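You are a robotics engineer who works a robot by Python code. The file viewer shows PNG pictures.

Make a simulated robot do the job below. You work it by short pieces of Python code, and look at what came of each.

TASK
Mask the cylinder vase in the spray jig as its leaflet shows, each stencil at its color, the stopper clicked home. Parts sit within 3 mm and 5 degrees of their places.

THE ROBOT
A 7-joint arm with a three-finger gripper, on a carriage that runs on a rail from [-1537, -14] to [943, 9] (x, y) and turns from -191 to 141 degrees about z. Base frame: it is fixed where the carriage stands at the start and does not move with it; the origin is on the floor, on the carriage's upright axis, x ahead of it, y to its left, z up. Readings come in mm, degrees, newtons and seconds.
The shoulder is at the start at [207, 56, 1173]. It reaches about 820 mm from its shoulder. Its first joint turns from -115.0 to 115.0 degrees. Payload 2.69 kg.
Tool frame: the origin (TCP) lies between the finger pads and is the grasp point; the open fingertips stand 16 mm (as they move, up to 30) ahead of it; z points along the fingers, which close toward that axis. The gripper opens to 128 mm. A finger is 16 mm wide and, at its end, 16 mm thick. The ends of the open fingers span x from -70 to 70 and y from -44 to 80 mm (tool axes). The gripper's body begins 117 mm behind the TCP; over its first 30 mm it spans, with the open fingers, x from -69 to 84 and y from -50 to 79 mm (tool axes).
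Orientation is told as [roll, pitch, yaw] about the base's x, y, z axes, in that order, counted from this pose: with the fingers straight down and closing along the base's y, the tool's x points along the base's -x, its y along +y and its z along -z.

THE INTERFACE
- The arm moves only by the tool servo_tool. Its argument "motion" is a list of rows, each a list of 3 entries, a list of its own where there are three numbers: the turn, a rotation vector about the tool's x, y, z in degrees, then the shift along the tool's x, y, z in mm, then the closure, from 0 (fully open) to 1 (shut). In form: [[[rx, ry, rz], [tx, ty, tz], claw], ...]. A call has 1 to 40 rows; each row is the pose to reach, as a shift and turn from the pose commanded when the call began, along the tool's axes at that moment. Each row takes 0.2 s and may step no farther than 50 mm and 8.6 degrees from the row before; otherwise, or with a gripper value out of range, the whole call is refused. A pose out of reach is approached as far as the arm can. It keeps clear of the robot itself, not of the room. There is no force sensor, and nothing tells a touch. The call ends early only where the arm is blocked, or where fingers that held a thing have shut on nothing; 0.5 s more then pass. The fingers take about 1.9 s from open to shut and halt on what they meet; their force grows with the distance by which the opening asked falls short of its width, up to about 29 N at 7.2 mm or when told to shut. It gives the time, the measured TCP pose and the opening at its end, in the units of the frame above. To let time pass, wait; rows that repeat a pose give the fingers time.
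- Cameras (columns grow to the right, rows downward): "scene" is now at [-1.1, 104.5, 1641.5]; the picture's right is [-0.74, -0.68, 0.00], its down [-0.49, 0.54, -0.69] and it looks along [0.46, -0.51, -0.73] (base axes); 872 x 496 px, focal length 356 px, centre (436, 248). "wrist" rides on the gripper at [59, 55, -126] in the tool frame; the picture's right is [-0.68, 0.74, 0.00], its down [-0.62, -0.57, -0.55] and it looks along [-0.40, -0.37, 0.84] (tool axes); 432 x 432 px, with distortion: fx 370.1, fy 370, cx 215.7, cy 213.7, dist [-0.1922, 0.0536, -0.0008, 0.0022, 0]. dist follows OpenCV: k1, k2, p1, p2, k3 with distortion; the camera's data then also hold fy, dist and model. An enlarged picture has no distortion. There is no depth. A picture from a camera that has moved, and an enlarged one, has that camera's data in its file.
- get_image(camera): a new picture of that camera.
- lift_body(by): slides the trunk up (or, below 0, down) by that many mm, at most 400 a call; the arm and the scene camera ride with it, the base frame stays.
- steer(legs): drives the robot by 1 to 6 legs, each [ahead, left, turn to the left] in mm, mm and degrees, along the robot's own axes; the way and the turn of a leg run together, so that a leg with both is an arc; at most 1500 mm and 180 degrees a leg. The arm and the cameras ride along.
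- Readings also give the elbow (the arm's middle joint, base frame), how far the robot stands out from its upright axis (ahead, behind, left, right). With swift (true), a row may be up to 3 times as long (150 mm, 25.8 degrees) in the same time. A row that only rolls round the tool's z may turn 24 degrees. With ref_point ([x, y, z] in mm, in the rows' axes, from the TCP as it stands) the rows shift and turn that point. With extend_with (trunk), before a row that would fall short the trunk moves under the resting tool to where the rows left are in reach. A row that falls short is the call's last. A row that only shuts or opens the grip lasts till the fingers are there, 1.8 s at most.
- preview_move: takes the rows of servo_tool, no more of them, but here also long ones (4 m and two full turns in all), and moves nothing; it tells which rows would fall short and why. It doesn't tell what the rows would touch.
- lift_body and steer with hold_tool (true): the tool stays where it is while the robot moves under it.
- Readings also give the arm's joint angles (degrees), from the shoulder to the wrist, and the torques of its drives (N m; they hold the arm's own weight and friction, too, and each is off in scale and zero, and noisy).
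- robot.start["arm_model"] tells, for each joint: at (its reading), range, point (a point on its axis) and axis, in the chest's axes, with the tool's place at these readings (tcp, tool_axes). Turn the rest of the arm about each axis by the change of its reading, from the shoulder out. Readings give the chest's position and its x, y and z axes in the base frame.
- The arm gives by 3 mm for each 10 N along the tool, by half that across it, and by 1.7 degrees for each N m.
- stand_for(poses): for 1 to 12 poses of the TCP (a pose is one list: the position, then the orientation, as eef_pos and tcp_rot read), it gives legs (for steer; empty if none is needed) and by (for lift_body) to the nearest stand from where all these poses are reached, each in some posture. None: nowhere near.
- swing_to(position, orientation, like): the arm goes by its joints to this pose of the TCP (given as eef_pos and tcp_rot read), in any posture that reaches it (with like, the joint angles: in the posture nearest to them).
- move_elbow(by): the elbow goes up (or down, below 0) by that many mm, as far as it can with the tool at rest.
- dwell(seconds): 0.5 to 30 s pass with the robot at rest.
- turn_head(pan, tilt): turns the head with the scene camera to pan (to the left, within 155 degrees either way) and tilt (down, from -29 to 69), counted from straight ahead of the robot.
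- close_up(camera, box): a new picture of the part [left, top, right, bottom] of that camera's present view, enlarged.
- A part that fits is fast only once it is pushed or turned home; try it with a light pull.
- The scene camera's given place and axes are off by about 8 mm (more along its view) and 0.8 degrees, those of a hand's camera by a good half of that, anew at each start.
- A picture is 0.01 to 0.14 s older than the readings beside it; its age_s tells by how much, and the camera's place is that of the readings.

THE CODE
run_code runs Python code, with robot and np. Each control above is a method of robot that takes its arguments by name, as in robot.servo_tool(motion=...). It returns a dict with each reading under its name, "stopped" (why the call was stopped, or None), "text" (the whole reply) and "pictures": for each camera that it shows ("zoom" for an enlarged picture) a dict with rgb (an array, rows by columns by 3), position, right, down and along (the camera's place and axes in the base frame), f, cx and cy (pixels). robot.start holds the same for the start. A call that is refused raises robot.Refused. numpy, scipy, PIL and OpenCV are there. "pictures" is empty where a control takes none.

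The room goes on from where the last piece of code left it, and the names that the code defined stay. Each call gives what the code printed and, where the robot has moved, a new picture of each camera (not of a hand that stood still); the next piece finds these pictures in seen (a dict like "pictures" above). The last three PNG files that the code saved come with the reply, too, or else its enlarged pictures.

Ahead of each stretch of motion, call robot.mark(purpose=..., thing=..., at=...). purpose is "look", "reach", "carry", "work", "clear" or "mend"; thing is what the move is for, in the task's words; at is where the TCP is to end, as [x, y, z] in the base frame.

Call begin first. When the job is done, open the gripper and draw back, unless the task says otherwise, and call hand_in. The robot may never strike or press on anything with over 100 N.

Request:
begin()

```text
The code runs in /workdir/runs/start0.
time_s: 0.0
eef_pos: [580.9, 36.9, 1113.1]
tcp_rot: [0.0, 0.1, 0.0]
gripper_width: 128.0
joint angles: [-21.0, 24.1, 23.1, 87.7, -23.5, 82.0, -26.5]
joint torques: [0.71, -0.51, -11.74, -6.98, 0.06, 0.17, 0.01]
elbow: [350.2, 47.2, 1442.8]
trunk travel left (down, up): [-810.0, 180.0]
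robot x, y, heading: [5.9, -0.7, -0.2]
stands out: [1154.0, 1748.0, 237.0, 219.0]
chest position: [0.8, -0.1, 1193.5]
chest axes: [[1.0, 0.0, 0.0], [0.0, 1.0, 0.0], [0.0, 0.0, 1.0]]
head pan, tilt: [-47.5, 46.6]
at 0 s; pictures: scene, wrist
```

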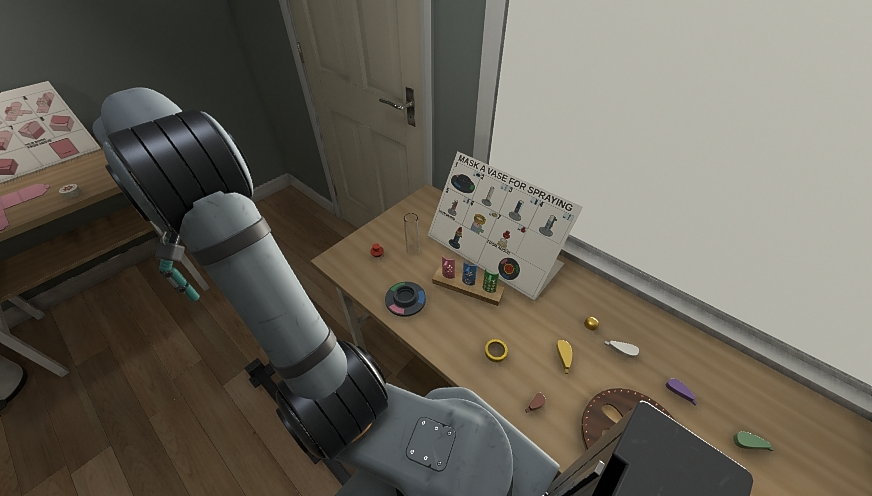

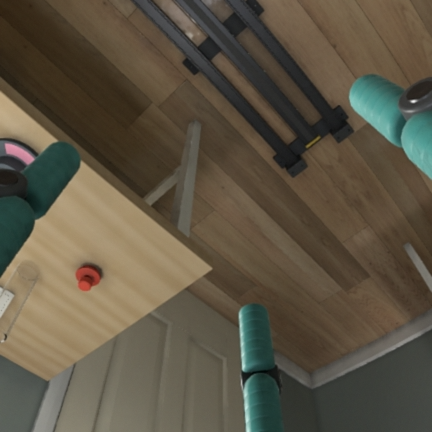

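```python
import pprint
pprint.pprint({k:v for k,v in robot.start.items() if k!='pictures'})
r=robot.close_up(camera='scene',box=[420,140,590,310])
print(r['text'])
r=robot.close_up(camera='scene',box=[360,200,520,370])
print(r['pictures']['zoom']['rgb'].shape)
```

```text
{'arm_model': {'at': [-21.05, 24.08, 23.06, 87.68, -23.51, 82.03, -26.54],
               'axis': [[0.0, 0.0, -1.0],
                        [0.0, 0.0, -1.0],
                        [0.0529, 0.9986, 0.0],
                        [0.0529, 0.9986, 0.0],
                        [0.9339, -0.0494, -0.3542],
                        [0.3869, 0.7747, -0.5002],
                        [-0.0001, 0.0, -1.0]],
               'point': [[60.0, 0.0, -100.0],
                         [206.5, 56.4, -20.0],
                         [206.5, 56.4, 0.0],
                         [351.2, 48.7, 250.5],
                         [433.2, 44.4, 256.9],
                         [581.3, 36.5, 200.8],
                         [581.2, 36.5, 130.8]],
               'range': [[-112.0, 112.0],
                         [-135.0, 135.0],
                         [-18.0, 155.0],
                         [2.0, 147.0],
                         [-164.0, 164.0],
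                         [-164.0, 164.0],
                         [-172.0, 172.0]],
               'slides': [False, False, False, False, False, False, False],
               'tcp': [581.2, 36.5, -79.2],
               'tool_axes': [[-1.0, 0.0, 0.0001],
                             [0.0, 1.0, 0.0],
                             [-0.0001, 0.0, -1.0]]},
 'chest axes': [[1.0, 0.0, 0.0], [0.0, 1.0, 0.0], [0.0, 0.0, 1.0]],
 'chest position': [0.8, -0.1, 1193.5],
 'eef_pos': [580.9, 36.9, 1113.1],
 'elbow': [350.2, 47.2, 1442.8],
 'gripper_width': 128.0,
 'head pan, tilt': [-47.5, 46.6],
 'joint angles': [-21.0, 24.1, 23.1, 87.7, -23.5, 82.0, -26.5],
 'joint torques': [0.71, -0.51, -11.74, -6.98, 0.06, 0.17, 0.01],
 'robot x, y, heading': [5.9, -0.7, -0.2],
 'stands out': [1154.0, 1748.0, 237.0, 219.0],
 'stopped': None,
 'tcp_rot': [0.0, 0.1, 0.0],
 'text': 'time_s: 0.0\n'
         'eef_pos: [580.9, 36.9, 1113.1]\n'
         'tcp_rot: [0.0, 0.1, 0.0]\n'
         'gripper_width: 128.0\n'
         'joint angles: [-21.0, 24.1, 23.1, 87.7, -23.5, 82.0, -26.5]\n'
         'joint torques: [0.71, -0.51, -11.74, -6.98, 0.06, 0.17, 0.01]\n'
         'elbow: [350.2, 47.2, 1442.8]\n'
         'trunk travel left (down, up): [-810.0, 180.0]\n'
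         'robot x, y, heading: [5.9, -0.7, -0.2]\n'
         'stands out: [1154.0, 1748.0, 237.0, 219.0]\n'
         'chest position: [0.8, -0.1, 1193.5]\n'
         'chest axes: [[1.0, 0.0, 0.0], [0.0, 1.0, 0.0], [0.0, 0.0, 1.0]]\n'
         'head pan, tilt: [-47.5, 46.6]',
 'time_s': 0.0,
 'trunk travel left (down, up)': [-810.0, 180.0]}
2.92 times; it has an f, cx and cy of its own
(496, 872, 3)
at 0 s; pictures: 002_zoom.png, 003_zoom.png
```

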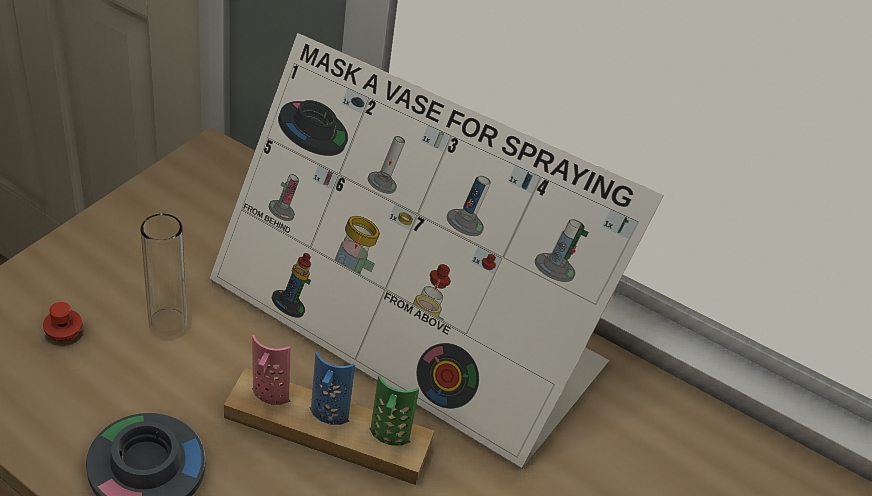

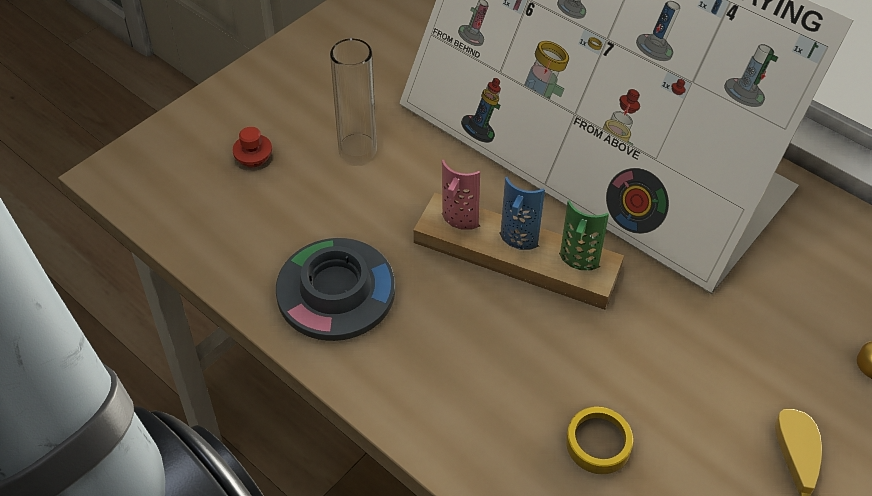

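```python
from PIL import Image
import cv2
def zoom(cam,box,name=None,up=1):
    r=robot.close_up(camera=cam,box=box)
    p=r['pictures']['zoom']
    if name:
        im=Image.fromarray(p['rgb'])
        if up!=1: im=im.resize((int(im.width*up),int(im.height*up)),Image.LANCZOS)
        im.save(name)
    return p
zoom('scene',[440,160,520,215],'a.png',1.5)
zoom('scene',[495,185,580,245],'b.png',1.5)
p=zoom('scene',[430,195,530,260],'c.png',1.5)
print({k:v for k,v in p.items() if k!='rgb'})
```

```text
{'position': array([-1.1000e+00,  1.0450e+02,  1.6415e+03]), 'right': array([-0.7368, -0.6761,  0.    ]), 'down': array([-0.4914,  0.5356, -0.6867]), 'along': array([ 0.4643, -0.506 , -0.7269]), 'f': 2719.7, 'cx': 100.2, 'cy': 404.4, 'age_s': 0.022}
at 0 s; pictures: a.png, b.png, c.png
```

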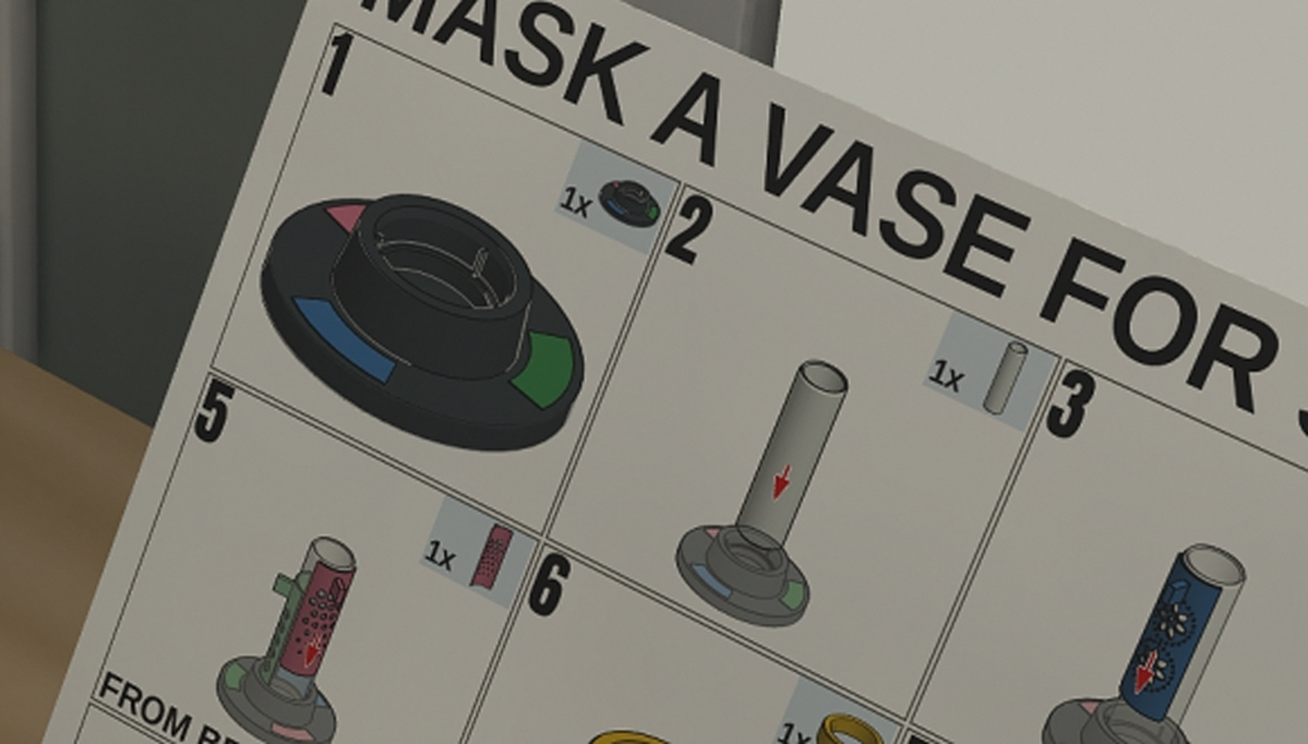

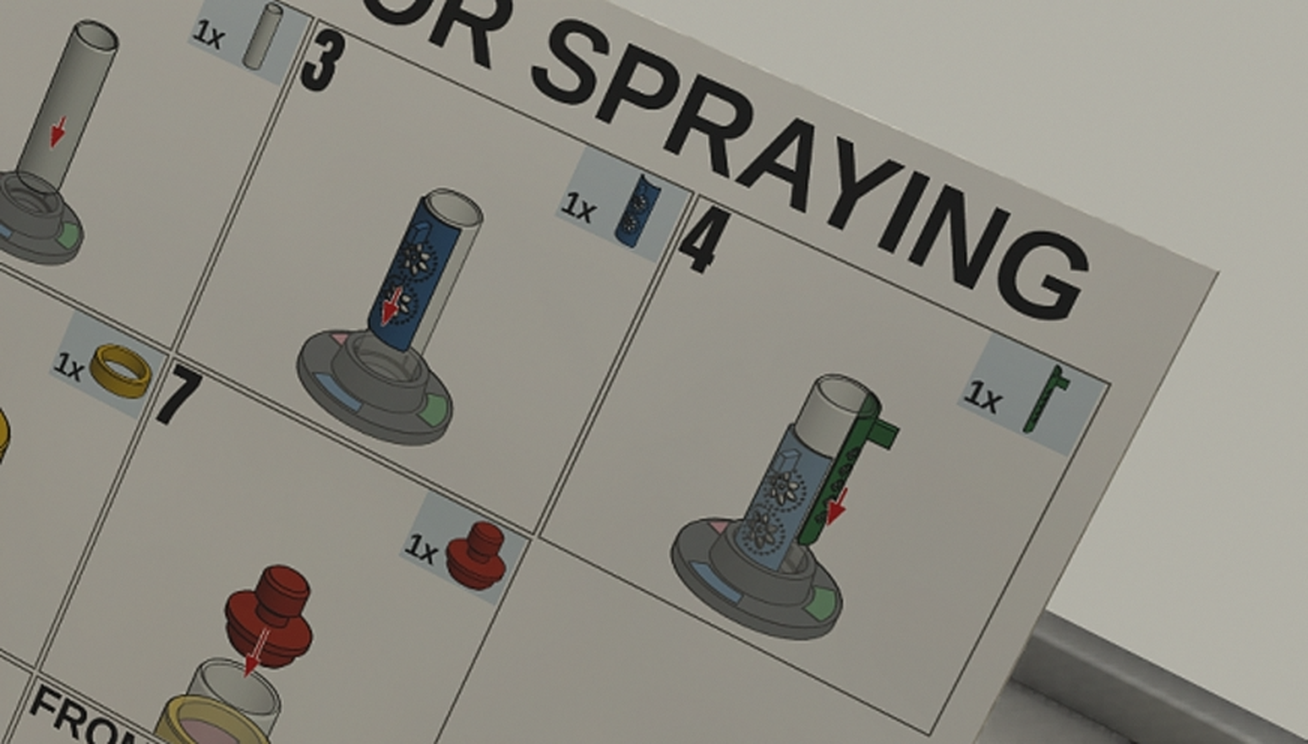

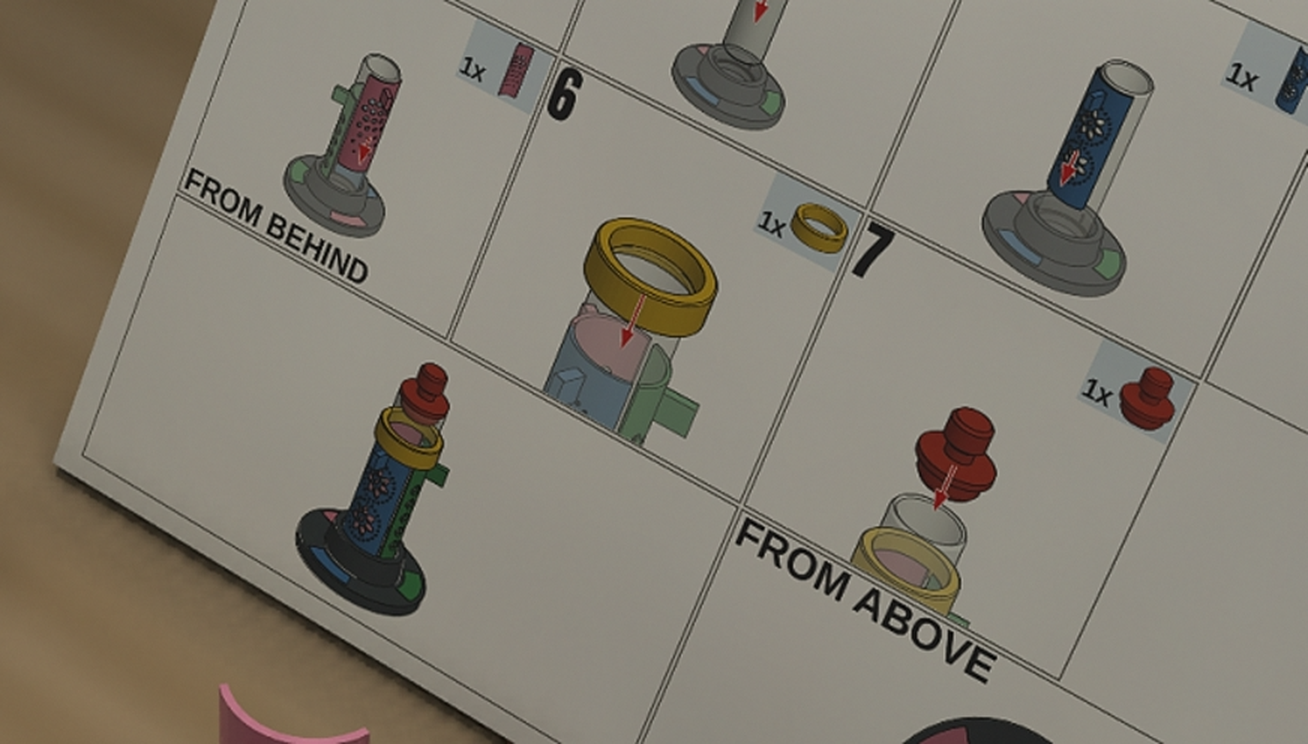

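```python
zoom('scene',[380,275,432,322],'a.png',1.5)
zoom('scene',[428,250,528,308],'b.png',1.5)
p=zoom('scene',[360,205,440,262],'c.png',1.5)
```

```text
at 0 s; pictures: a.png, b.png, c.png
```

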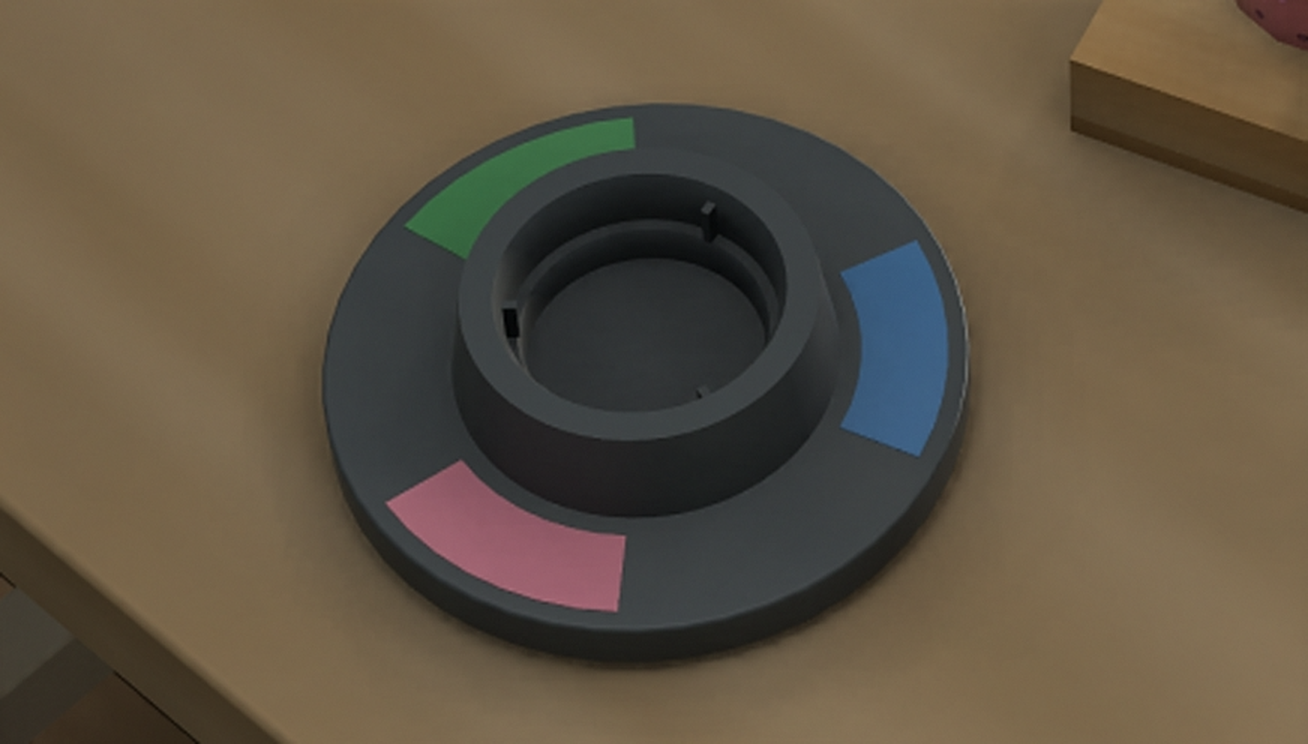

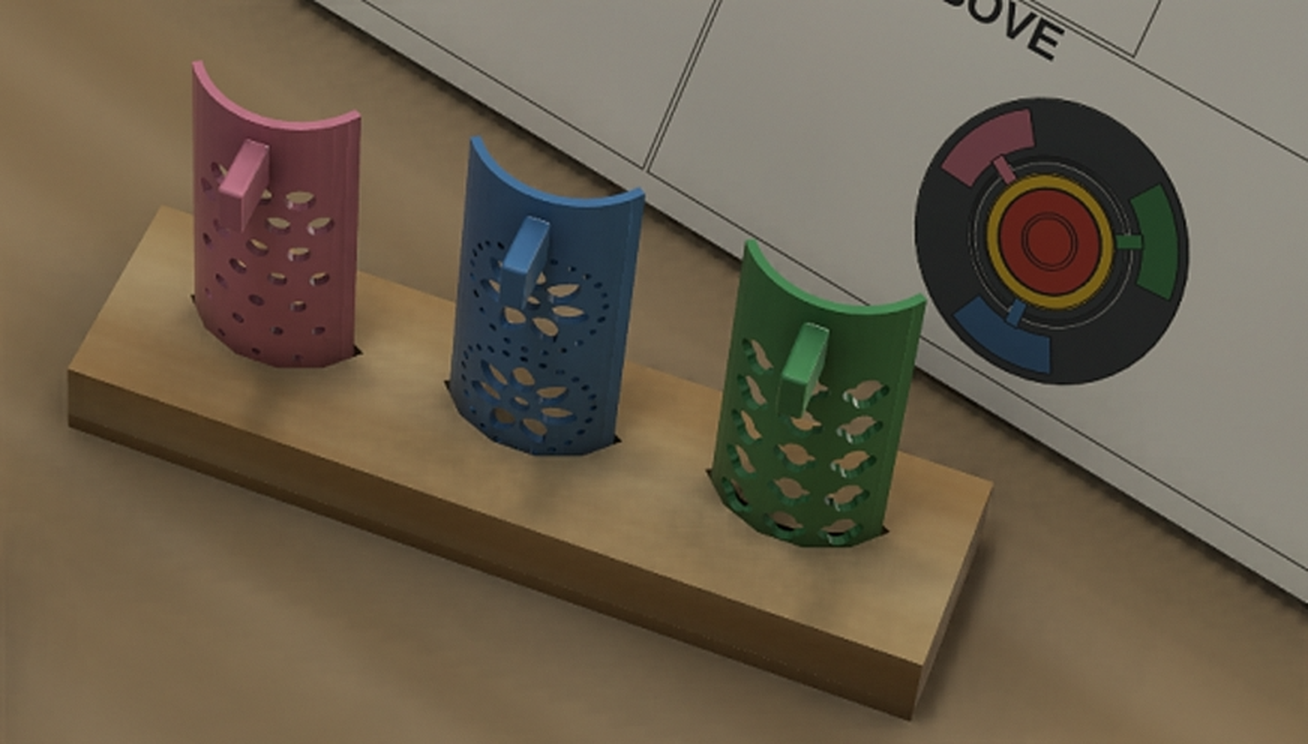

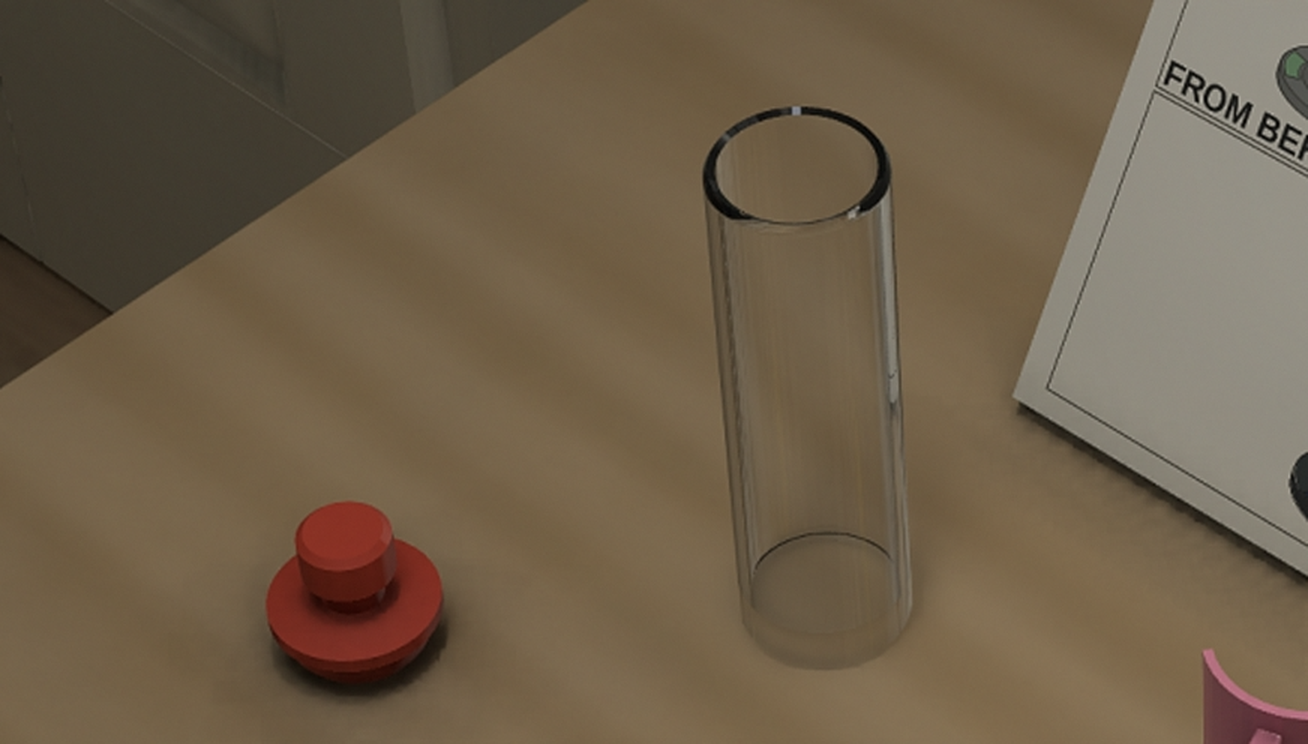

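```python
def ray(p,u,v):
    d=p['along']+p['right']*(u-p['cx'])/p['f']+p['down']*(v-p['cy'])/p.get('fy',p['f'])
    return np.array(p['position'],float),d/np.linalg.norm(d)
def onz(p,u,v,z):
    o,d=ray(p,u,v); return o+d*(z-o[2])/d[2]
def proj(p,X):
    X=np.asarray(X,float)-p['position']
    z=X@p['along']
    return np.stack([p['cx']+p['f']*(X@p['right'])/z,p['cy']+p.get('fy',p['f'])*(X@p['down'])/z],-1)
def tri(rays):
    A=np.zeros((3,3));b=np.zeros(3)
    for o,d in rays:
        M=np.eye(3)-np.outer(d,d);A+=M;b+=M@o
    X=np.linalg.solve(A,b)
    return X,[round(float(np.linalg.norm(np.cross(X-o,d))),2) for o,d in rays]
np.set_printoptions(precision=2,suppress=True)
w0=zoom('wrist',[0,120,240,360],'a.png',2)
w1=zoom('wrist',[0,235,120,355],'b.png',2)
s0=zoom('scene',[300,180,480,320],'c.png',1.5)
print(w0['rgb'].shape,{k:v for k,v in w0.items() if k!='rgb'})
```

```text
(432, 432, 3) {'position': array([ 521.7,   92.3, 1241. ]), 'right': array([ 0.68,  0.74, -0.  ]), 'down': array([ 0.61, -0.57,  0.55]), 'along': array([ 0.4 , -0.37, -0.84]), 'f': 601.8, 'cx': 391.2, 'cy': 166.3, 'age_s': 0.039}
at 0 s; pictures: a.png, b.png, c.png
```

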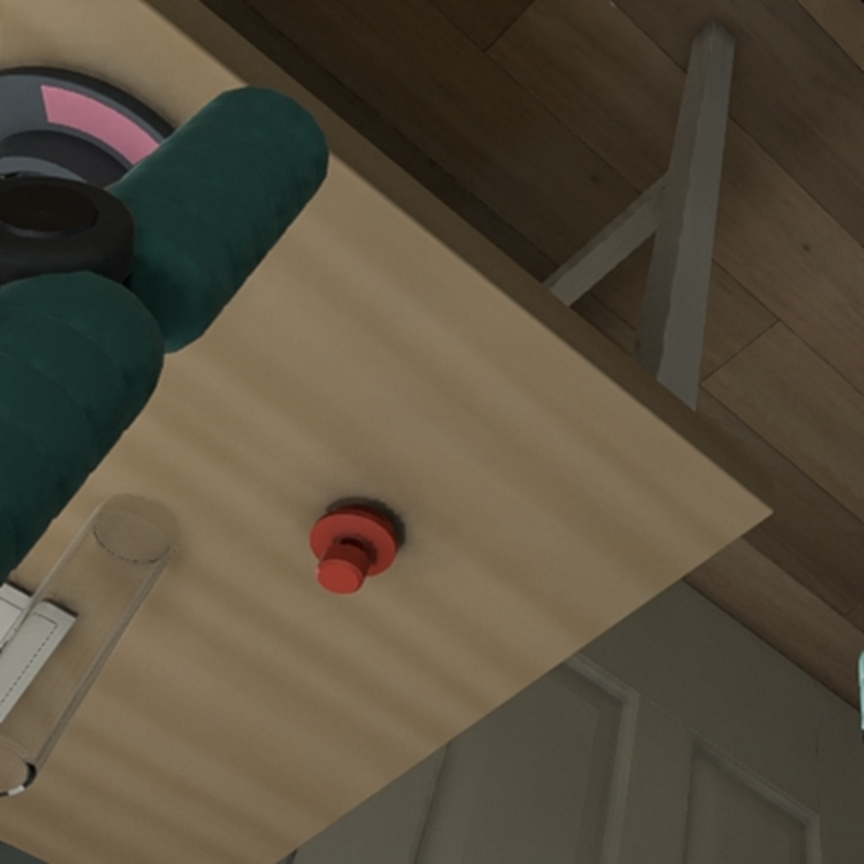

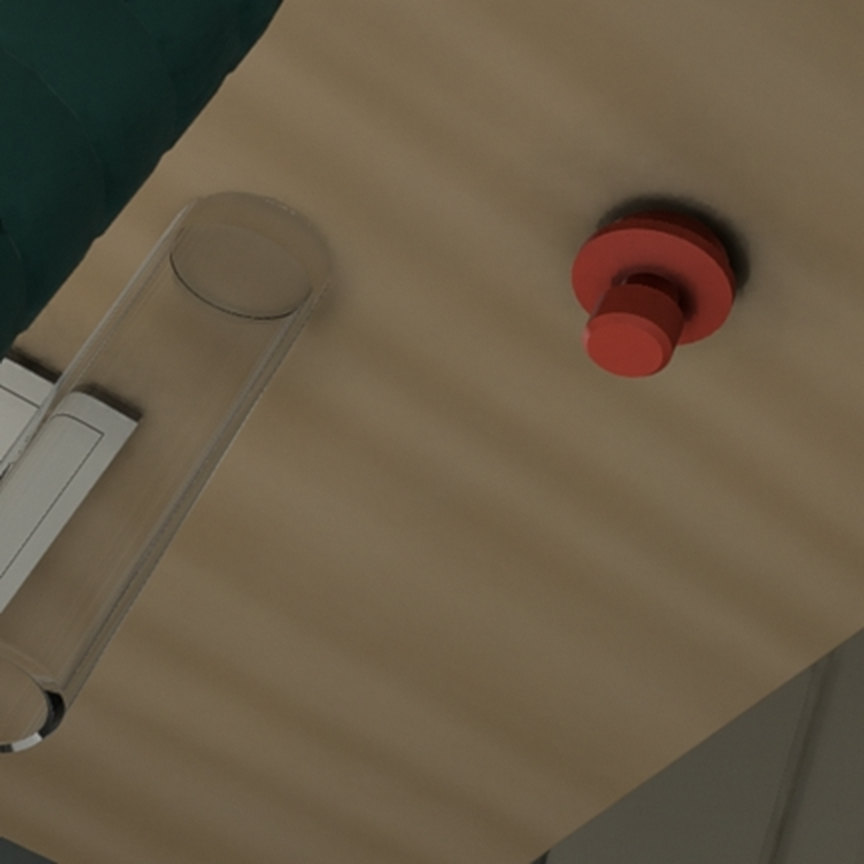

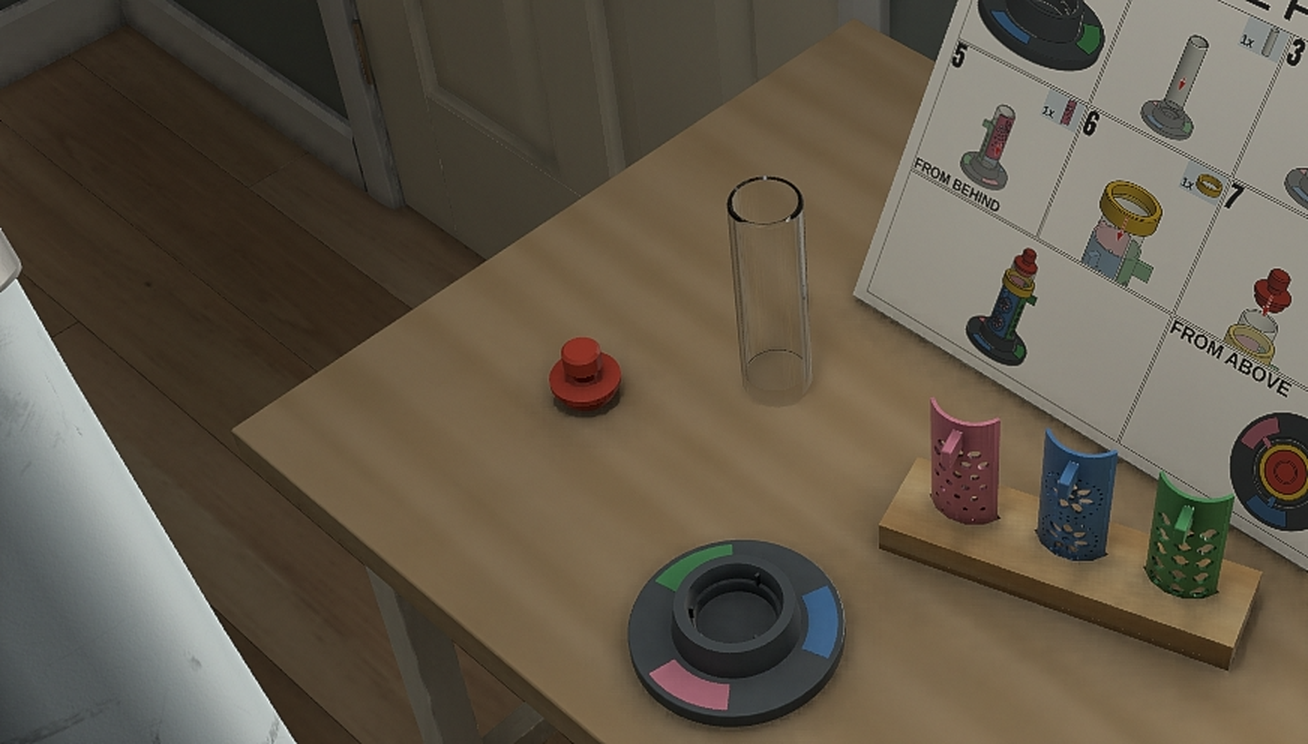

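```python
def R2(p,u,v,s): return ray(p,(u+.5)/s-.5,(v+.5)/s-.5)
print('corner',tri([R2(w0,773,512,2),R2(s0,232,431,1.5)]))
print('stopper top',tri([R2(w1,629,346,2),R2(s0,581,350,1.5)]))
print('vase bottom',tri([R2(w1,256,252,2),R2(s0,777,380,1.5)]))
print('pink corner',tri([R2(w0,41,86,2),R2(s0,727,709,1.5)]))
print('pink corner in',tri([R2(w0,49,121,2),R2(s0,729,684,1.5)]))
print(seen.keys() if 'seen' in globals() else None)
S=robot.start['pictures']['scene']
for z in (740,760):
  print(z)
  for n,(u,v) in dict(corner=(311,261),back=(431,184),ring=(496,351),jig=(405,300),vase=(413,249),stop=(377,253),edge=(455,385),leafL=(429,235),leafR=(537,299),r1=(432,283),r2=(499,305)).items(): print(n,onz(S,u,v,z))
```

```text
corner (array([ 815.84, -185.21,  778.42]), [6.2, 6.2])
stopper top (array([ 685.35, -355.8 ,  807.6 ]), [4.14, 4.14])
vase bottom (array([ 607.77, -445.  ,  766.84]), [4.5, 4.5])
pink corner (array([ 451.01, -252.7 ,  772.7 ]), [4.39, 4.39])
pink corner in (array([ 461.17, -263.9 ,  773.71]), [4.21, 4.21])
dict_keys(['scene', 'wrist'])
740
corner [ 843.87 -194.42  740.  ]
back [ 839.6  -780.73  740.  ]
ring [ 192.03 -348.54  740.  ]
jig [ 496.68 -297.75  740.  ]
vase [ 630.31 -465.55  740.  ]
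stop [ 708.05 -368.64  740.  ]
edge [ 213.73 -201.34  740.  ]
leafL [ 636.89 -553.47  740.  ]
leafR [ 201.21 -573.9   740.  ]
r1 [ 480.46 -401.46  740.  ]
r2 [ 274.14 -477.14  740.  ]
760
corner [ 825.12 -187.79  760.  ]
back [ 820.95 -761.09  760.  ]
ring [ 187.75 -338.49  760.  ]
jig [ 485.63 -288.82  760.  ]
vase [ 616.3  -452.91  760.  ]
stop [ 692.31 -358.15  760.  ]
edge [ 208.96 -194.56  760.  ]
leafL [ 622.73 -538.88  760.  ]
leafR [ 196.72 -558.85  760.  ]
r1 [ 469.77 -390.23  760.  ]
r2 [ 268.04 -464.24  760.  ]
at 0 s; pictures: none, as the robot has not moved
```

```python
import pickle
DB={}
def snap(tag,cam,box,name=None,up=1):
    p=zoom(cam,box,name,up); DB[tag]=p; return p
def sbox(u,v,k=6): return [u-436/k,v-248/k,u+436/k,v+248/k]
def wbox(u,v,k=6):
    h=216/k; u=min(max(u,h),432-h); v=min(max(v,h),432-h); return [u-h,v-h,u+h,v+h]
snap('s0_jig','scene',sbox(440,285))
snap('s0_vase','scene',sbox(375,240))
snap('s0_ring','scene',sbox(500,335),'c.png',1.5)
snap('s0_leafT','scene',sbox(515,188))
snap('s0_leafB','scene',sbox(497,262))
snap('s0_hand','scene',sbox(180,270))
snap('w0_f3','wrist',wbox(390,120,3),'a.png',2)
snap('w0_f1','wrist',wbox(258,360,3),'b.png',2)
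snap('w0_f2','wrist',wbox(40,200,3))
DB['w0_a']=w0;DB['w0_b']=w1
im=np.hstack([DB[k]['rgb'] for k in('w0_f2','w0_f1','w0_f3')]);Image.fromarray(im).resize((1944,648),Image.LANCZOS).save('a.png')
Image.fromarray(DB['s0_hand']['rgb']).resize((1308,744),Image.LANCZOS).save('b.png')
print({k:v for k,v in robot.start['pictures']['wrist'].items() if k!='rgb'})
poses=[[610,-447,900,0,0,0],[610,-447,1000,0,0,0],[483,-287,1000,0,0,0],[688,-357,800,0,0,0],[188,-338,790,0,0,0],[310,-440,850,0,0,0],[483,-287,850,0,0,120],[483,-287,850,0,0,-120]]
print(robot.stand_for(poses=poses)['text'])
```

```text
{'position': array([ 521.7,   92.3, 1241. ]), 'right': array([ 0.68,  0.74, -0.  ]), 'down': array([ 0.61, -0.57,  0.55]), 'along': array([ 0.4 , -0.37, -0.84]), 'f': 370.1, 'cx': 215.7, 'cy': 213.7, 'fy': 370.0, 'dist': array([-0.19,  0.05, -0.  ,  0.  ,  0.  ]), 'model': 'radial', 'age_s': 0.039}
legs: [[231.8, 2.1, 0.0], [0.0, 0.0, -30.0]]
by: 0.0
at 0 s; pictures: scene, wrist, c.png, a.png, b.png
```

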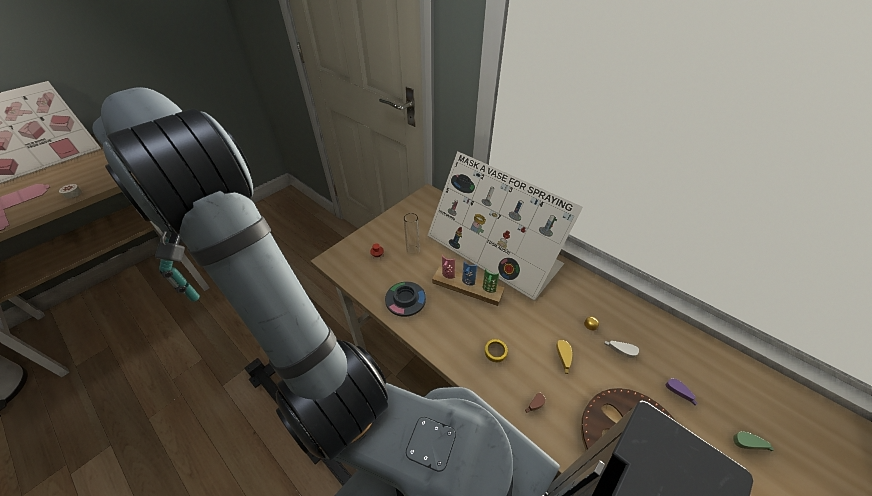

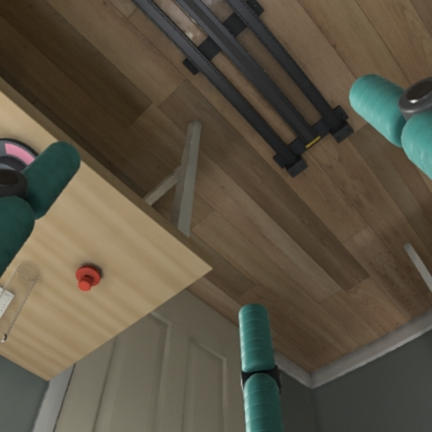

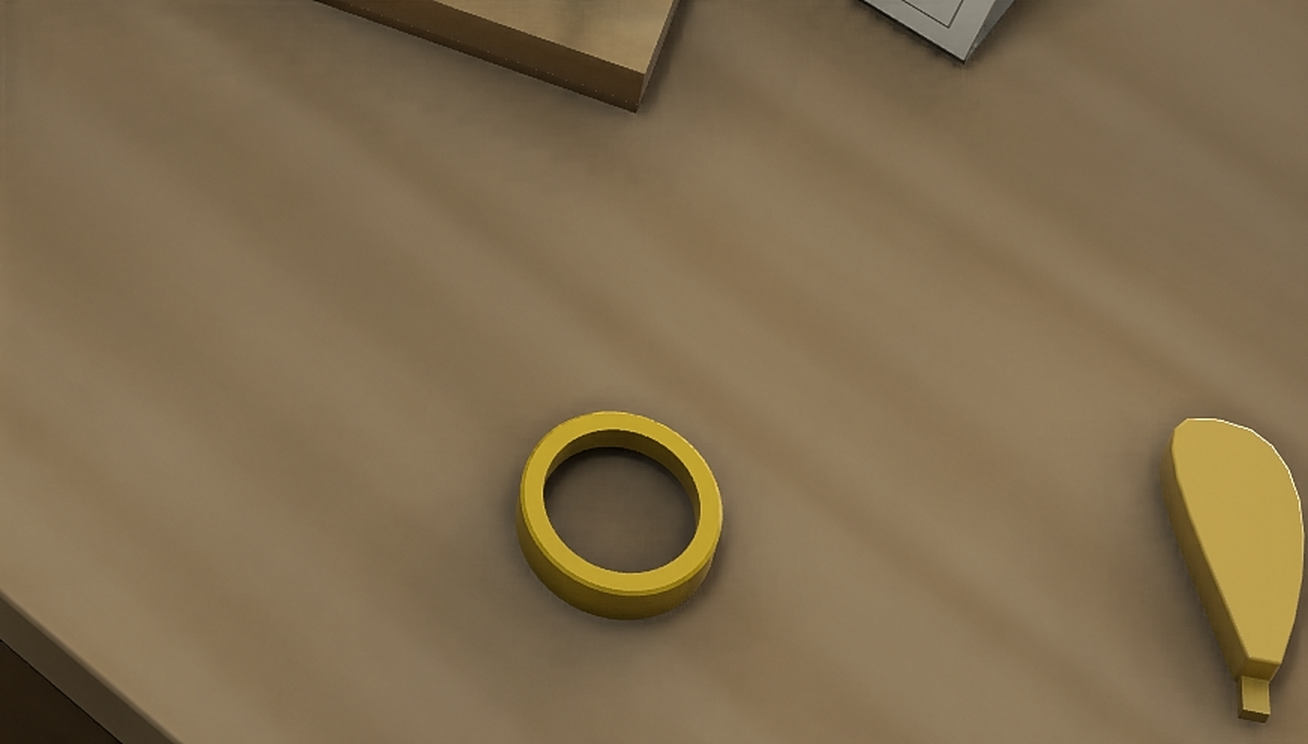

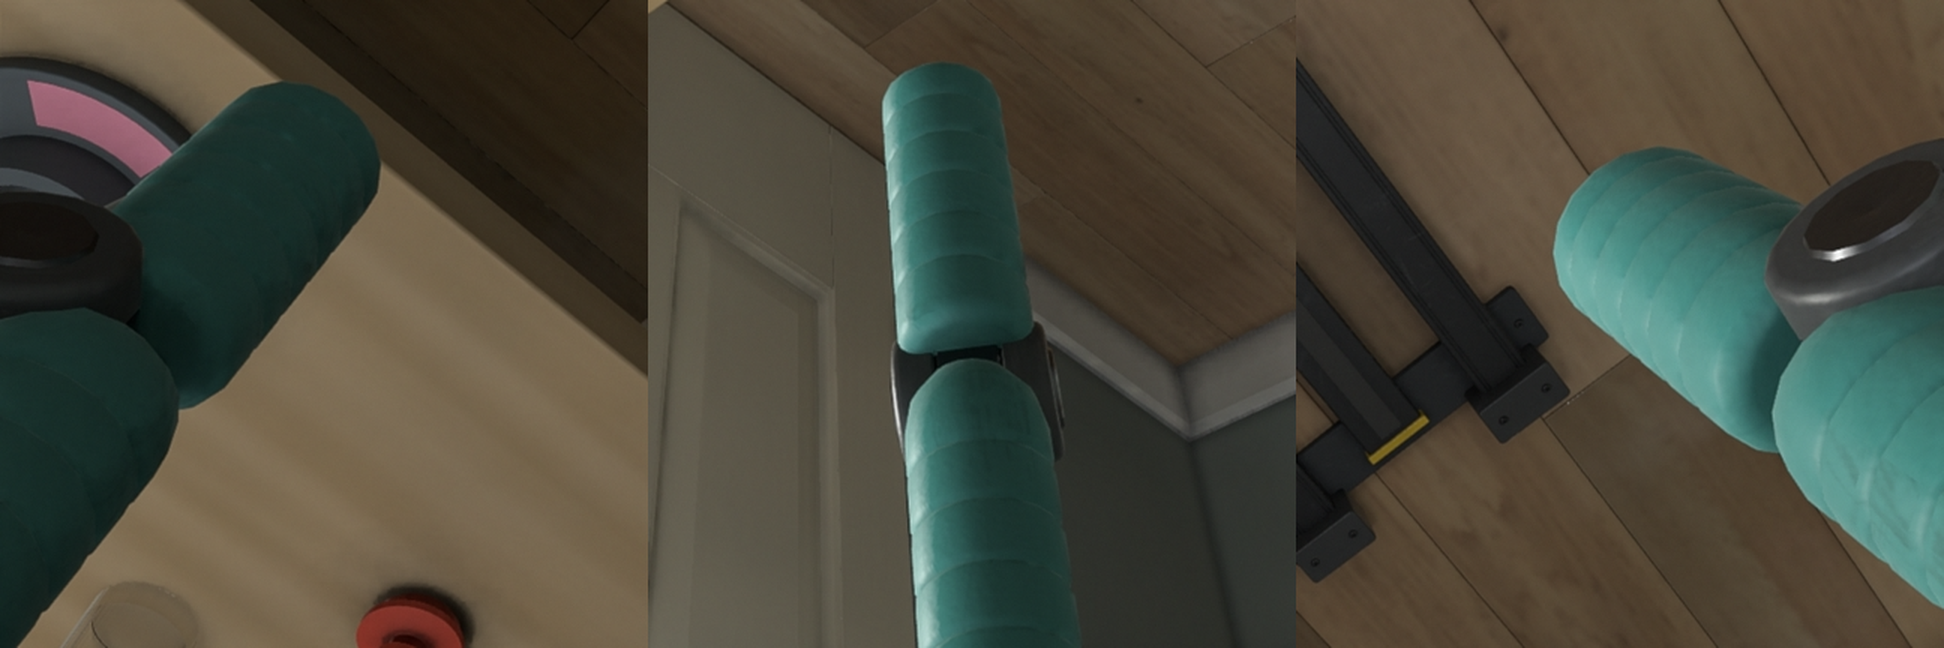

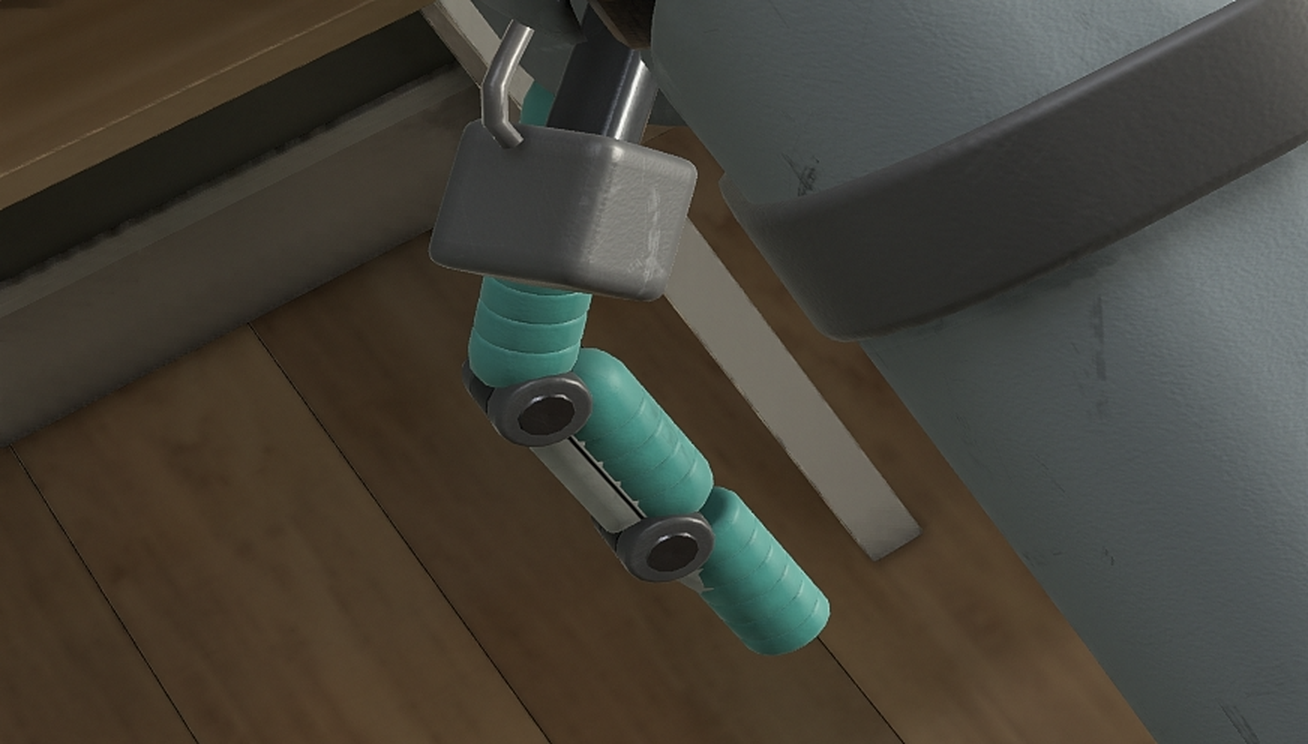

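```python
from scipy.spatial.transform import Rotation as Rot
from scipy.optimize import least_squares
AM=robot.start['arm_model']
R0=np.diag([-1.,1,-1])
def Rof(rpy): return Rot.from_euler('xyz',rpy,degrees=True).as_matrix()@R0
def rpyof(R): return Rot.from_matrix(R@R0.T).as_euler('xyz',degrees=True)
def fk(q):
    R=np.eye(3);t=np.zeros(3);pts=[]
    for i in range(7):
        a=np.array(AM['axis'][i]);a=a/np.linalg.norm(a);p=np.array(AM['point'][i])
        pts.append(R@p+t)
        Ri=Rot.from_rotvec(a*np.radians(q[i]-AM['at'][i])).as_matrix()
        t=t+R@(p-Ri@p);R=R@Ri
    return R@np.array(AM['tcp'])+t,R@np.array(AM['tool_axes']).T,np.array(pts)
rng=np.array(AM['range'])
def ik(P,R,chest,q0,head=0):
    Rz=Rot.from_euler('z',head,degrees=True).as_matrix()
    def f(q):
        p,Rr,_=fk(q)
        return np.r_[Rz@p+chest-P,300*Rot.from_matrix(Rz@Rr@R.T).as_rotvec(),0.01*(q-q0)]
    s=least_squares(f,np.clip(q0,rng[:,0]+1,rng[:,1]-1),bounds=(rng[:,0],rng[:,1]))
    return s.x,np.linalg.norm(s.fun[:6])
o,d=ray(S,431,443);t=((np.array([60,0])-o[:2])@d[:2])/(d[:2]@d[:2]);print('J1 plate',o+t*d)
seq=[('vase up',[610,-447,1000],-100),('vase',[610,-447,900],-100),('jig',[483,-287,960],-100),('blue',[365,-400,850],-100),('blue up',[365,-400,980],-100),('blue j',[450,-315,860],12),('green',[305,-425,850],-100),('g mid',[500,-340,950],-170),('green j',[525,-300,860],-228),('g mid',[500,-340,950],-170),('pink j',[475,-245,860],-108),('ring',[188,-338,790],-108),('ring j',[483,-287,980],-108),('stop',[688,-357,810],-108)]
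for x,dz in((260,-120),(220,-120),(300,-150)):
    print(x,dz)
    q=np.array([-10,60,40,80,-23,82,0.])
    for n,P,yaw in seq:
        q,e=ik(np.array(P,float),Rof([0,0,yaw]),np.array([x,0,1193+dz]),q)
        print(' ',n,q.round(0),round(e,1),(fk(q)[2][[2,3]]+[x,0,1193+dz]).round(0).tolist())
```

```text
J1 plate [  82.04   22.29 1196.  ]
260 -120
  vase up [ 14.  58.  36.  64. -29.  96.  -0.] 0.0 [[472.0, -37.0, 1073.0], [535.0, -224.0, 1285.0]]
  vase [  5.  68.  45.  70. -21.  76.   6.] 0.0 [[476.0, -13.0, 1073.0], [544.0, -232.0, 1250.0]]
  jig [-12. 101.  15. 109. -18.  66.  -6.] 0.0 [[473.0, 33.0, 1073.0], [477.0, -74.0, 1342.0]]
  blue [  5. 101.  40.  95. -14.  52. -20.] 0.0 [[476.0, -14.0, 1073.0], [418.0, -218.0, 1270.0]]
  blue up [ 12.  94.  25.  88. -23.  79. -29.] 0.0 [[473.0, -33.0, 1073.0], [430.0, -181.0, 1318.0]]
  blue j [ -11.  105.   31.  112.  -11.   44. -117.] 0.0 [[474.0, 31.0, 1073.0], [462.0, -145.0, 1303.0]]
  green [ 13. 100.  44.  87. -15.  57. -29.] 0.0 [[473.0, -36.0, 1073.0], [384.0, -242.0, 1256.0]]
  g mid [-11.  97.  25.  96. -19.  70.  65.] 0.0 [[474.0, 29.0, 1073.0], [485.0, -122.0, 1319.0]]
  green j [-23. 104.  33. 106. -12.  48. 135.] 0.0 [[464.0, 62.0, 1073.0], [495.0, -123.0, 1293.0]]
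  g mid [-10.  96.  24.  97. -19.  69.  65.] 0.0 [[474.0, 28.0, 1073.0], [485.0, -123.0, 1320.0]]
  pink j [-28. 115.  27. 119. -10.  39.  11.] 0.0 [[458.0, 75.0, 1073.0], [467.0, -86.0, 1314.0]]
  ring [ 12. 121.  50.  90. -12.  46. -37.] 0.0 [[474.0, -32.0, 1073.0], [307.0, -211.0, 1229.0]]
  ring j [-18. 105.  16. 102. -20.  73.   0.] 0.0 [[470.0, 48.0, 1073.0], [474.0, -65.0, 1339.0]]
  stop [-16.  78.  54.  75. -16.  59.  31.] 0.0 [[471.0, 44.0, 1073.0], [592.0, -179.0, 1211.0]]
220 -120
  vase up [ 16.  51.  39.  59. -30.  99.   3.] 0.0 [[431.0, -42.0, 1073.0], [515.0, -231.0, 1275.0]]
  vase [  6.  62.  48.  65. -22.  79.  10.] 0.0 [[436.0, -16.0, 1073.0], [525.0, -235.0, 1239.0]]
  jig [-14.  95.  16. 107. -18.  67.   1.] 0.0 [[432.0, 38.0, 1073.0], [450.0, -76.0, 1339.0]]
  blue [  2.  98.  40.  95. -14.  52. -14.] 0.0 [[437.0, -6.0, 1073.0], [399.0, -214.0, 1271.0]]
  blue up [  9.  91.  25.  88. -22.  79. -23.] 0.0 [[435.0, -25.0, 1073.0], [407.0, -176.0, 1319.0]]
  blue j [ -12.   99.   31.  111.  -11.   44. -111.] 0.0 [[433.0, 33.0, 1073.0], [442.0, -144.0, 1302.0]]
  green [ 10.  98.  43.  89. -15.  56. -23.] 0.0 [[435.0, -28.0, 1073.0], [366.0, -238.0, 1260.0]]
  g mid [-12.  92.  27.  93. -20.  71.  70.] 0.0 [[433.0, 34.0, 1073.0], [461.0, -123.0, 1314.0]]
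  green j [-26. 100.  36. 101. -13.  51. 140.] 0.0 [[421.0, 68.0, 1073.0], [475.0, -121.0, 1285.0]]
  g mid [-12.  92.  26.  93. -20.  71.  71.] 0.0 [[434.0, 33.0, 1073.0], [461.0, -124.0, 1315.0]]
  pink j [-30. 110.  28. 117. -11.  41.  18.] 0.0 [[416.0, 78.0, 1073.0], [446.0, -85.0, 1310.0]]
  ring [  5. 122.  49.  94. -11.  43. -31.] 0.0 [[436.0, -14.0, 1073.0], [290.0, -204.0, 1235.0]]
  ring j [-21. 102.  19.  98. -21.  74.   7.] 0.0 [[426.0, 57.0, 1073.0], [447.0, -66.0, 1334.0]]
  stop [-14.  71.  58.  68. -17.  64.  34.] 0.0 [[432.0, 39.0, 1073.0], [574.0, -181.0, 1197.0]]
300 -150
  vase up [ 17.  59.  31.  65. -31. 101.  -7.] 0.0 [[510.0, -45.0, 1043.0], [553.0, -218.0, 1271.0]]
  vase [  6.  71.  40.  73. -22.  79.   0.] 0.0 [[516.0, -18.0, 1043.0], [561.0, -224.0, 1240.0]]
  jig [ -7. 103.  10. 108. -20.  73. -16.] 0.0 [[516.0, 18.0, 1043.0], [507.0, -66.0, 1320.0]]
  blue [ 10. 101.  37.  93. -16.  58. -28.] 0.0 [[514.0, -29.0, 1043.0], [440.0, -213.0, 1253.0]]
  blue up [ 19.  93.  23.  84. -25.  87. -38.] 0.0 [[508.0, -52.0, 1043.0], [454.0, -184.0, 1294.0]]
  blue j [  -6.  108.   25.  112.  -13.   50. -126.] 0.0 [[516.0, 18.0, 1043.0], [486.0, -135.0, 1287.0]]
  green [ 19.  99.  41.  84. -17.  64. -36.] 0.0 [[508.0, -52.0, 1043.0], [405.0, -240.0, 1237.0]]
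  g mid [ -5.  98.  20.  97. -21.  75.  56.] 0.0 [[516.0, 14.0, 1043.0], [510.0, -116.0, 1302.0]]
  green j [-17. 105.  27. 109. -13.  51. 127.] 0.0 [[510.0, 47.0, 1043.0], [517.0, -113.0, 1284.0]]
  g mid [ -4.  97.  19.  97. -21.  75.  56.] 0.0 [[517.0, 12.0, 1043.0], [511.0, -116.0, 1303.0]]
  pink j [-22. 118.  20. 121. -12.  45.   1.] 0.0 [[505.0, 59.0, 1043.0], [492.0, -73.0, 1300.0]]
  ring [ 22. 117.  47.  88. -14.  52. -44.] 0.0 [[505.0, -59.0, 1043.0], [329.0, -214.0, 1212.0]]
  ring j [ -9. 105.  10. 103. -22.  79. -10.] 0.0 [[515.0, 24.0, 1043.0], [506.0, -60.0, 1320.0]]
  stop [-16.  82.  47.  82. -16.  59.  26.] 0.0 [[511.0, 43.0, 1043.0], [606.0, -172.0, 1211.0]]
at 0 s; pictures: none, as the robot has not moved
```

```python
def rd(r):
    print({k:r[k] for k in ('time_s','eef_pos','tcp_rot','gripper_width','joint angles','joint torques','chest position','stopped') if k in r})
def snap_at(tag,X,cam='scene',k=6,name=None,up=1):
    full=robot.get_image(camera=cam)['pictures'][cam]
    if cam=='scene':
        u,v=proj(full,X); u=min(max(u,436/k),872-436/k); v=min(max(v,248/k),496-248/k); box=sbox(u,v,k)
    else:
        Y=np.asarray(X,float)-full['position']; x=Y@full['right']/(Y@full['along']); y=Y@full['down']/(Y@full['along'])
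        r2=x*x+y*y; g=1-0.1922*r2+0.0536*r2*r2
        box=wbox(215.7+370.1*x*g,213.7+370*y*g,k)
    return snap(tag,cam,[float(b) for b in box],name,up)
def sceneset(pre):
    for n,X in dict(jig=[425,-360,790],vase=[660,-380,830],ring=[230,-380,780],leafT=[415,-640,1000],leafB=[330,-520,830]).items(): snap_at(pre+'_'+n,X)
robot.mark(purpose='reach',thing='cylinder vase',at=[820,39,973])
r=robot.steer(legs=[[240,2,0]]);rd(r);print(r['robot x, y, heading'])
sceneset('s1')
r=robot.lift_body(by=-140);rd(r);last=r
sceneset('s2')
for k in ('s0_jig','s1_jig','s2_jig'): print([DB[k][n].tolist() for n in ('position','right','down','along')])
Image.fromarray(DB['s2_jig']['rgb']).resize((1744,992),Image.LANCZOS).save('a.png')
Image.fromarray(DB['s2_vase']['rgb']).resize((1744,992),Image.LANCZOS).save('b.png')
```

```text
{'time_s': 2.1, 'eef_pos': [815.3, 40.3, 1112.5], 'tcp_rot': [0.0, 0.0, 0.2], 'gripper_width': 128.0, 'joint angles': [-21.0, 24.1, 23.1, 87.7, -23.5, 82.0, -26.5], 'joint torques': [0.67, -0.64, -11.64, -7.28, -0.05, 0.28, 0.02], 'chest position': [233.3, 1.4, 1193.6], 'stopped': None}
[234.2, -2.1, 0.4]
{'time_s': 4.4, 'eef_pos': [814.8, 40.4, 974.8], 'tcp_rot': [0.0, -0.1, 0.2], 'gripper_width': 128.0, 'joint angles': [-21.0, 24.0, 23.0, 87.6, -23.6, 82.1, -26.5], 'joint torques': [0.34, -0.09, -11.49, -6.77, 0.14, 0.09, 0.05], 'chest position': [235.3, 1.7, 1052.4], 'stopped': None}
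[[-1.1, 104.5, 1641.5], [-0.7368, -0.6761, 0.0], [-0.4914, 0.5356, -0.6867], [0.4643, -0.506, -0.7269]]
[[233.2, 106.5, 1641.5], [-0.7348, -0.6783, 0.0004], [-0.4934, 0.5341, -0.6865], [0.4654, -0.5047, -0.7271]]
[[232.8, 106.2, 1501.3], [-0.7348, -0.6782, -0.0001], [-0.493, 0.5342, -0.6867], [0.4658, -0.5046, -0.727]]
at 4 s; pictures: scene, wrist, a.png, b.png
```

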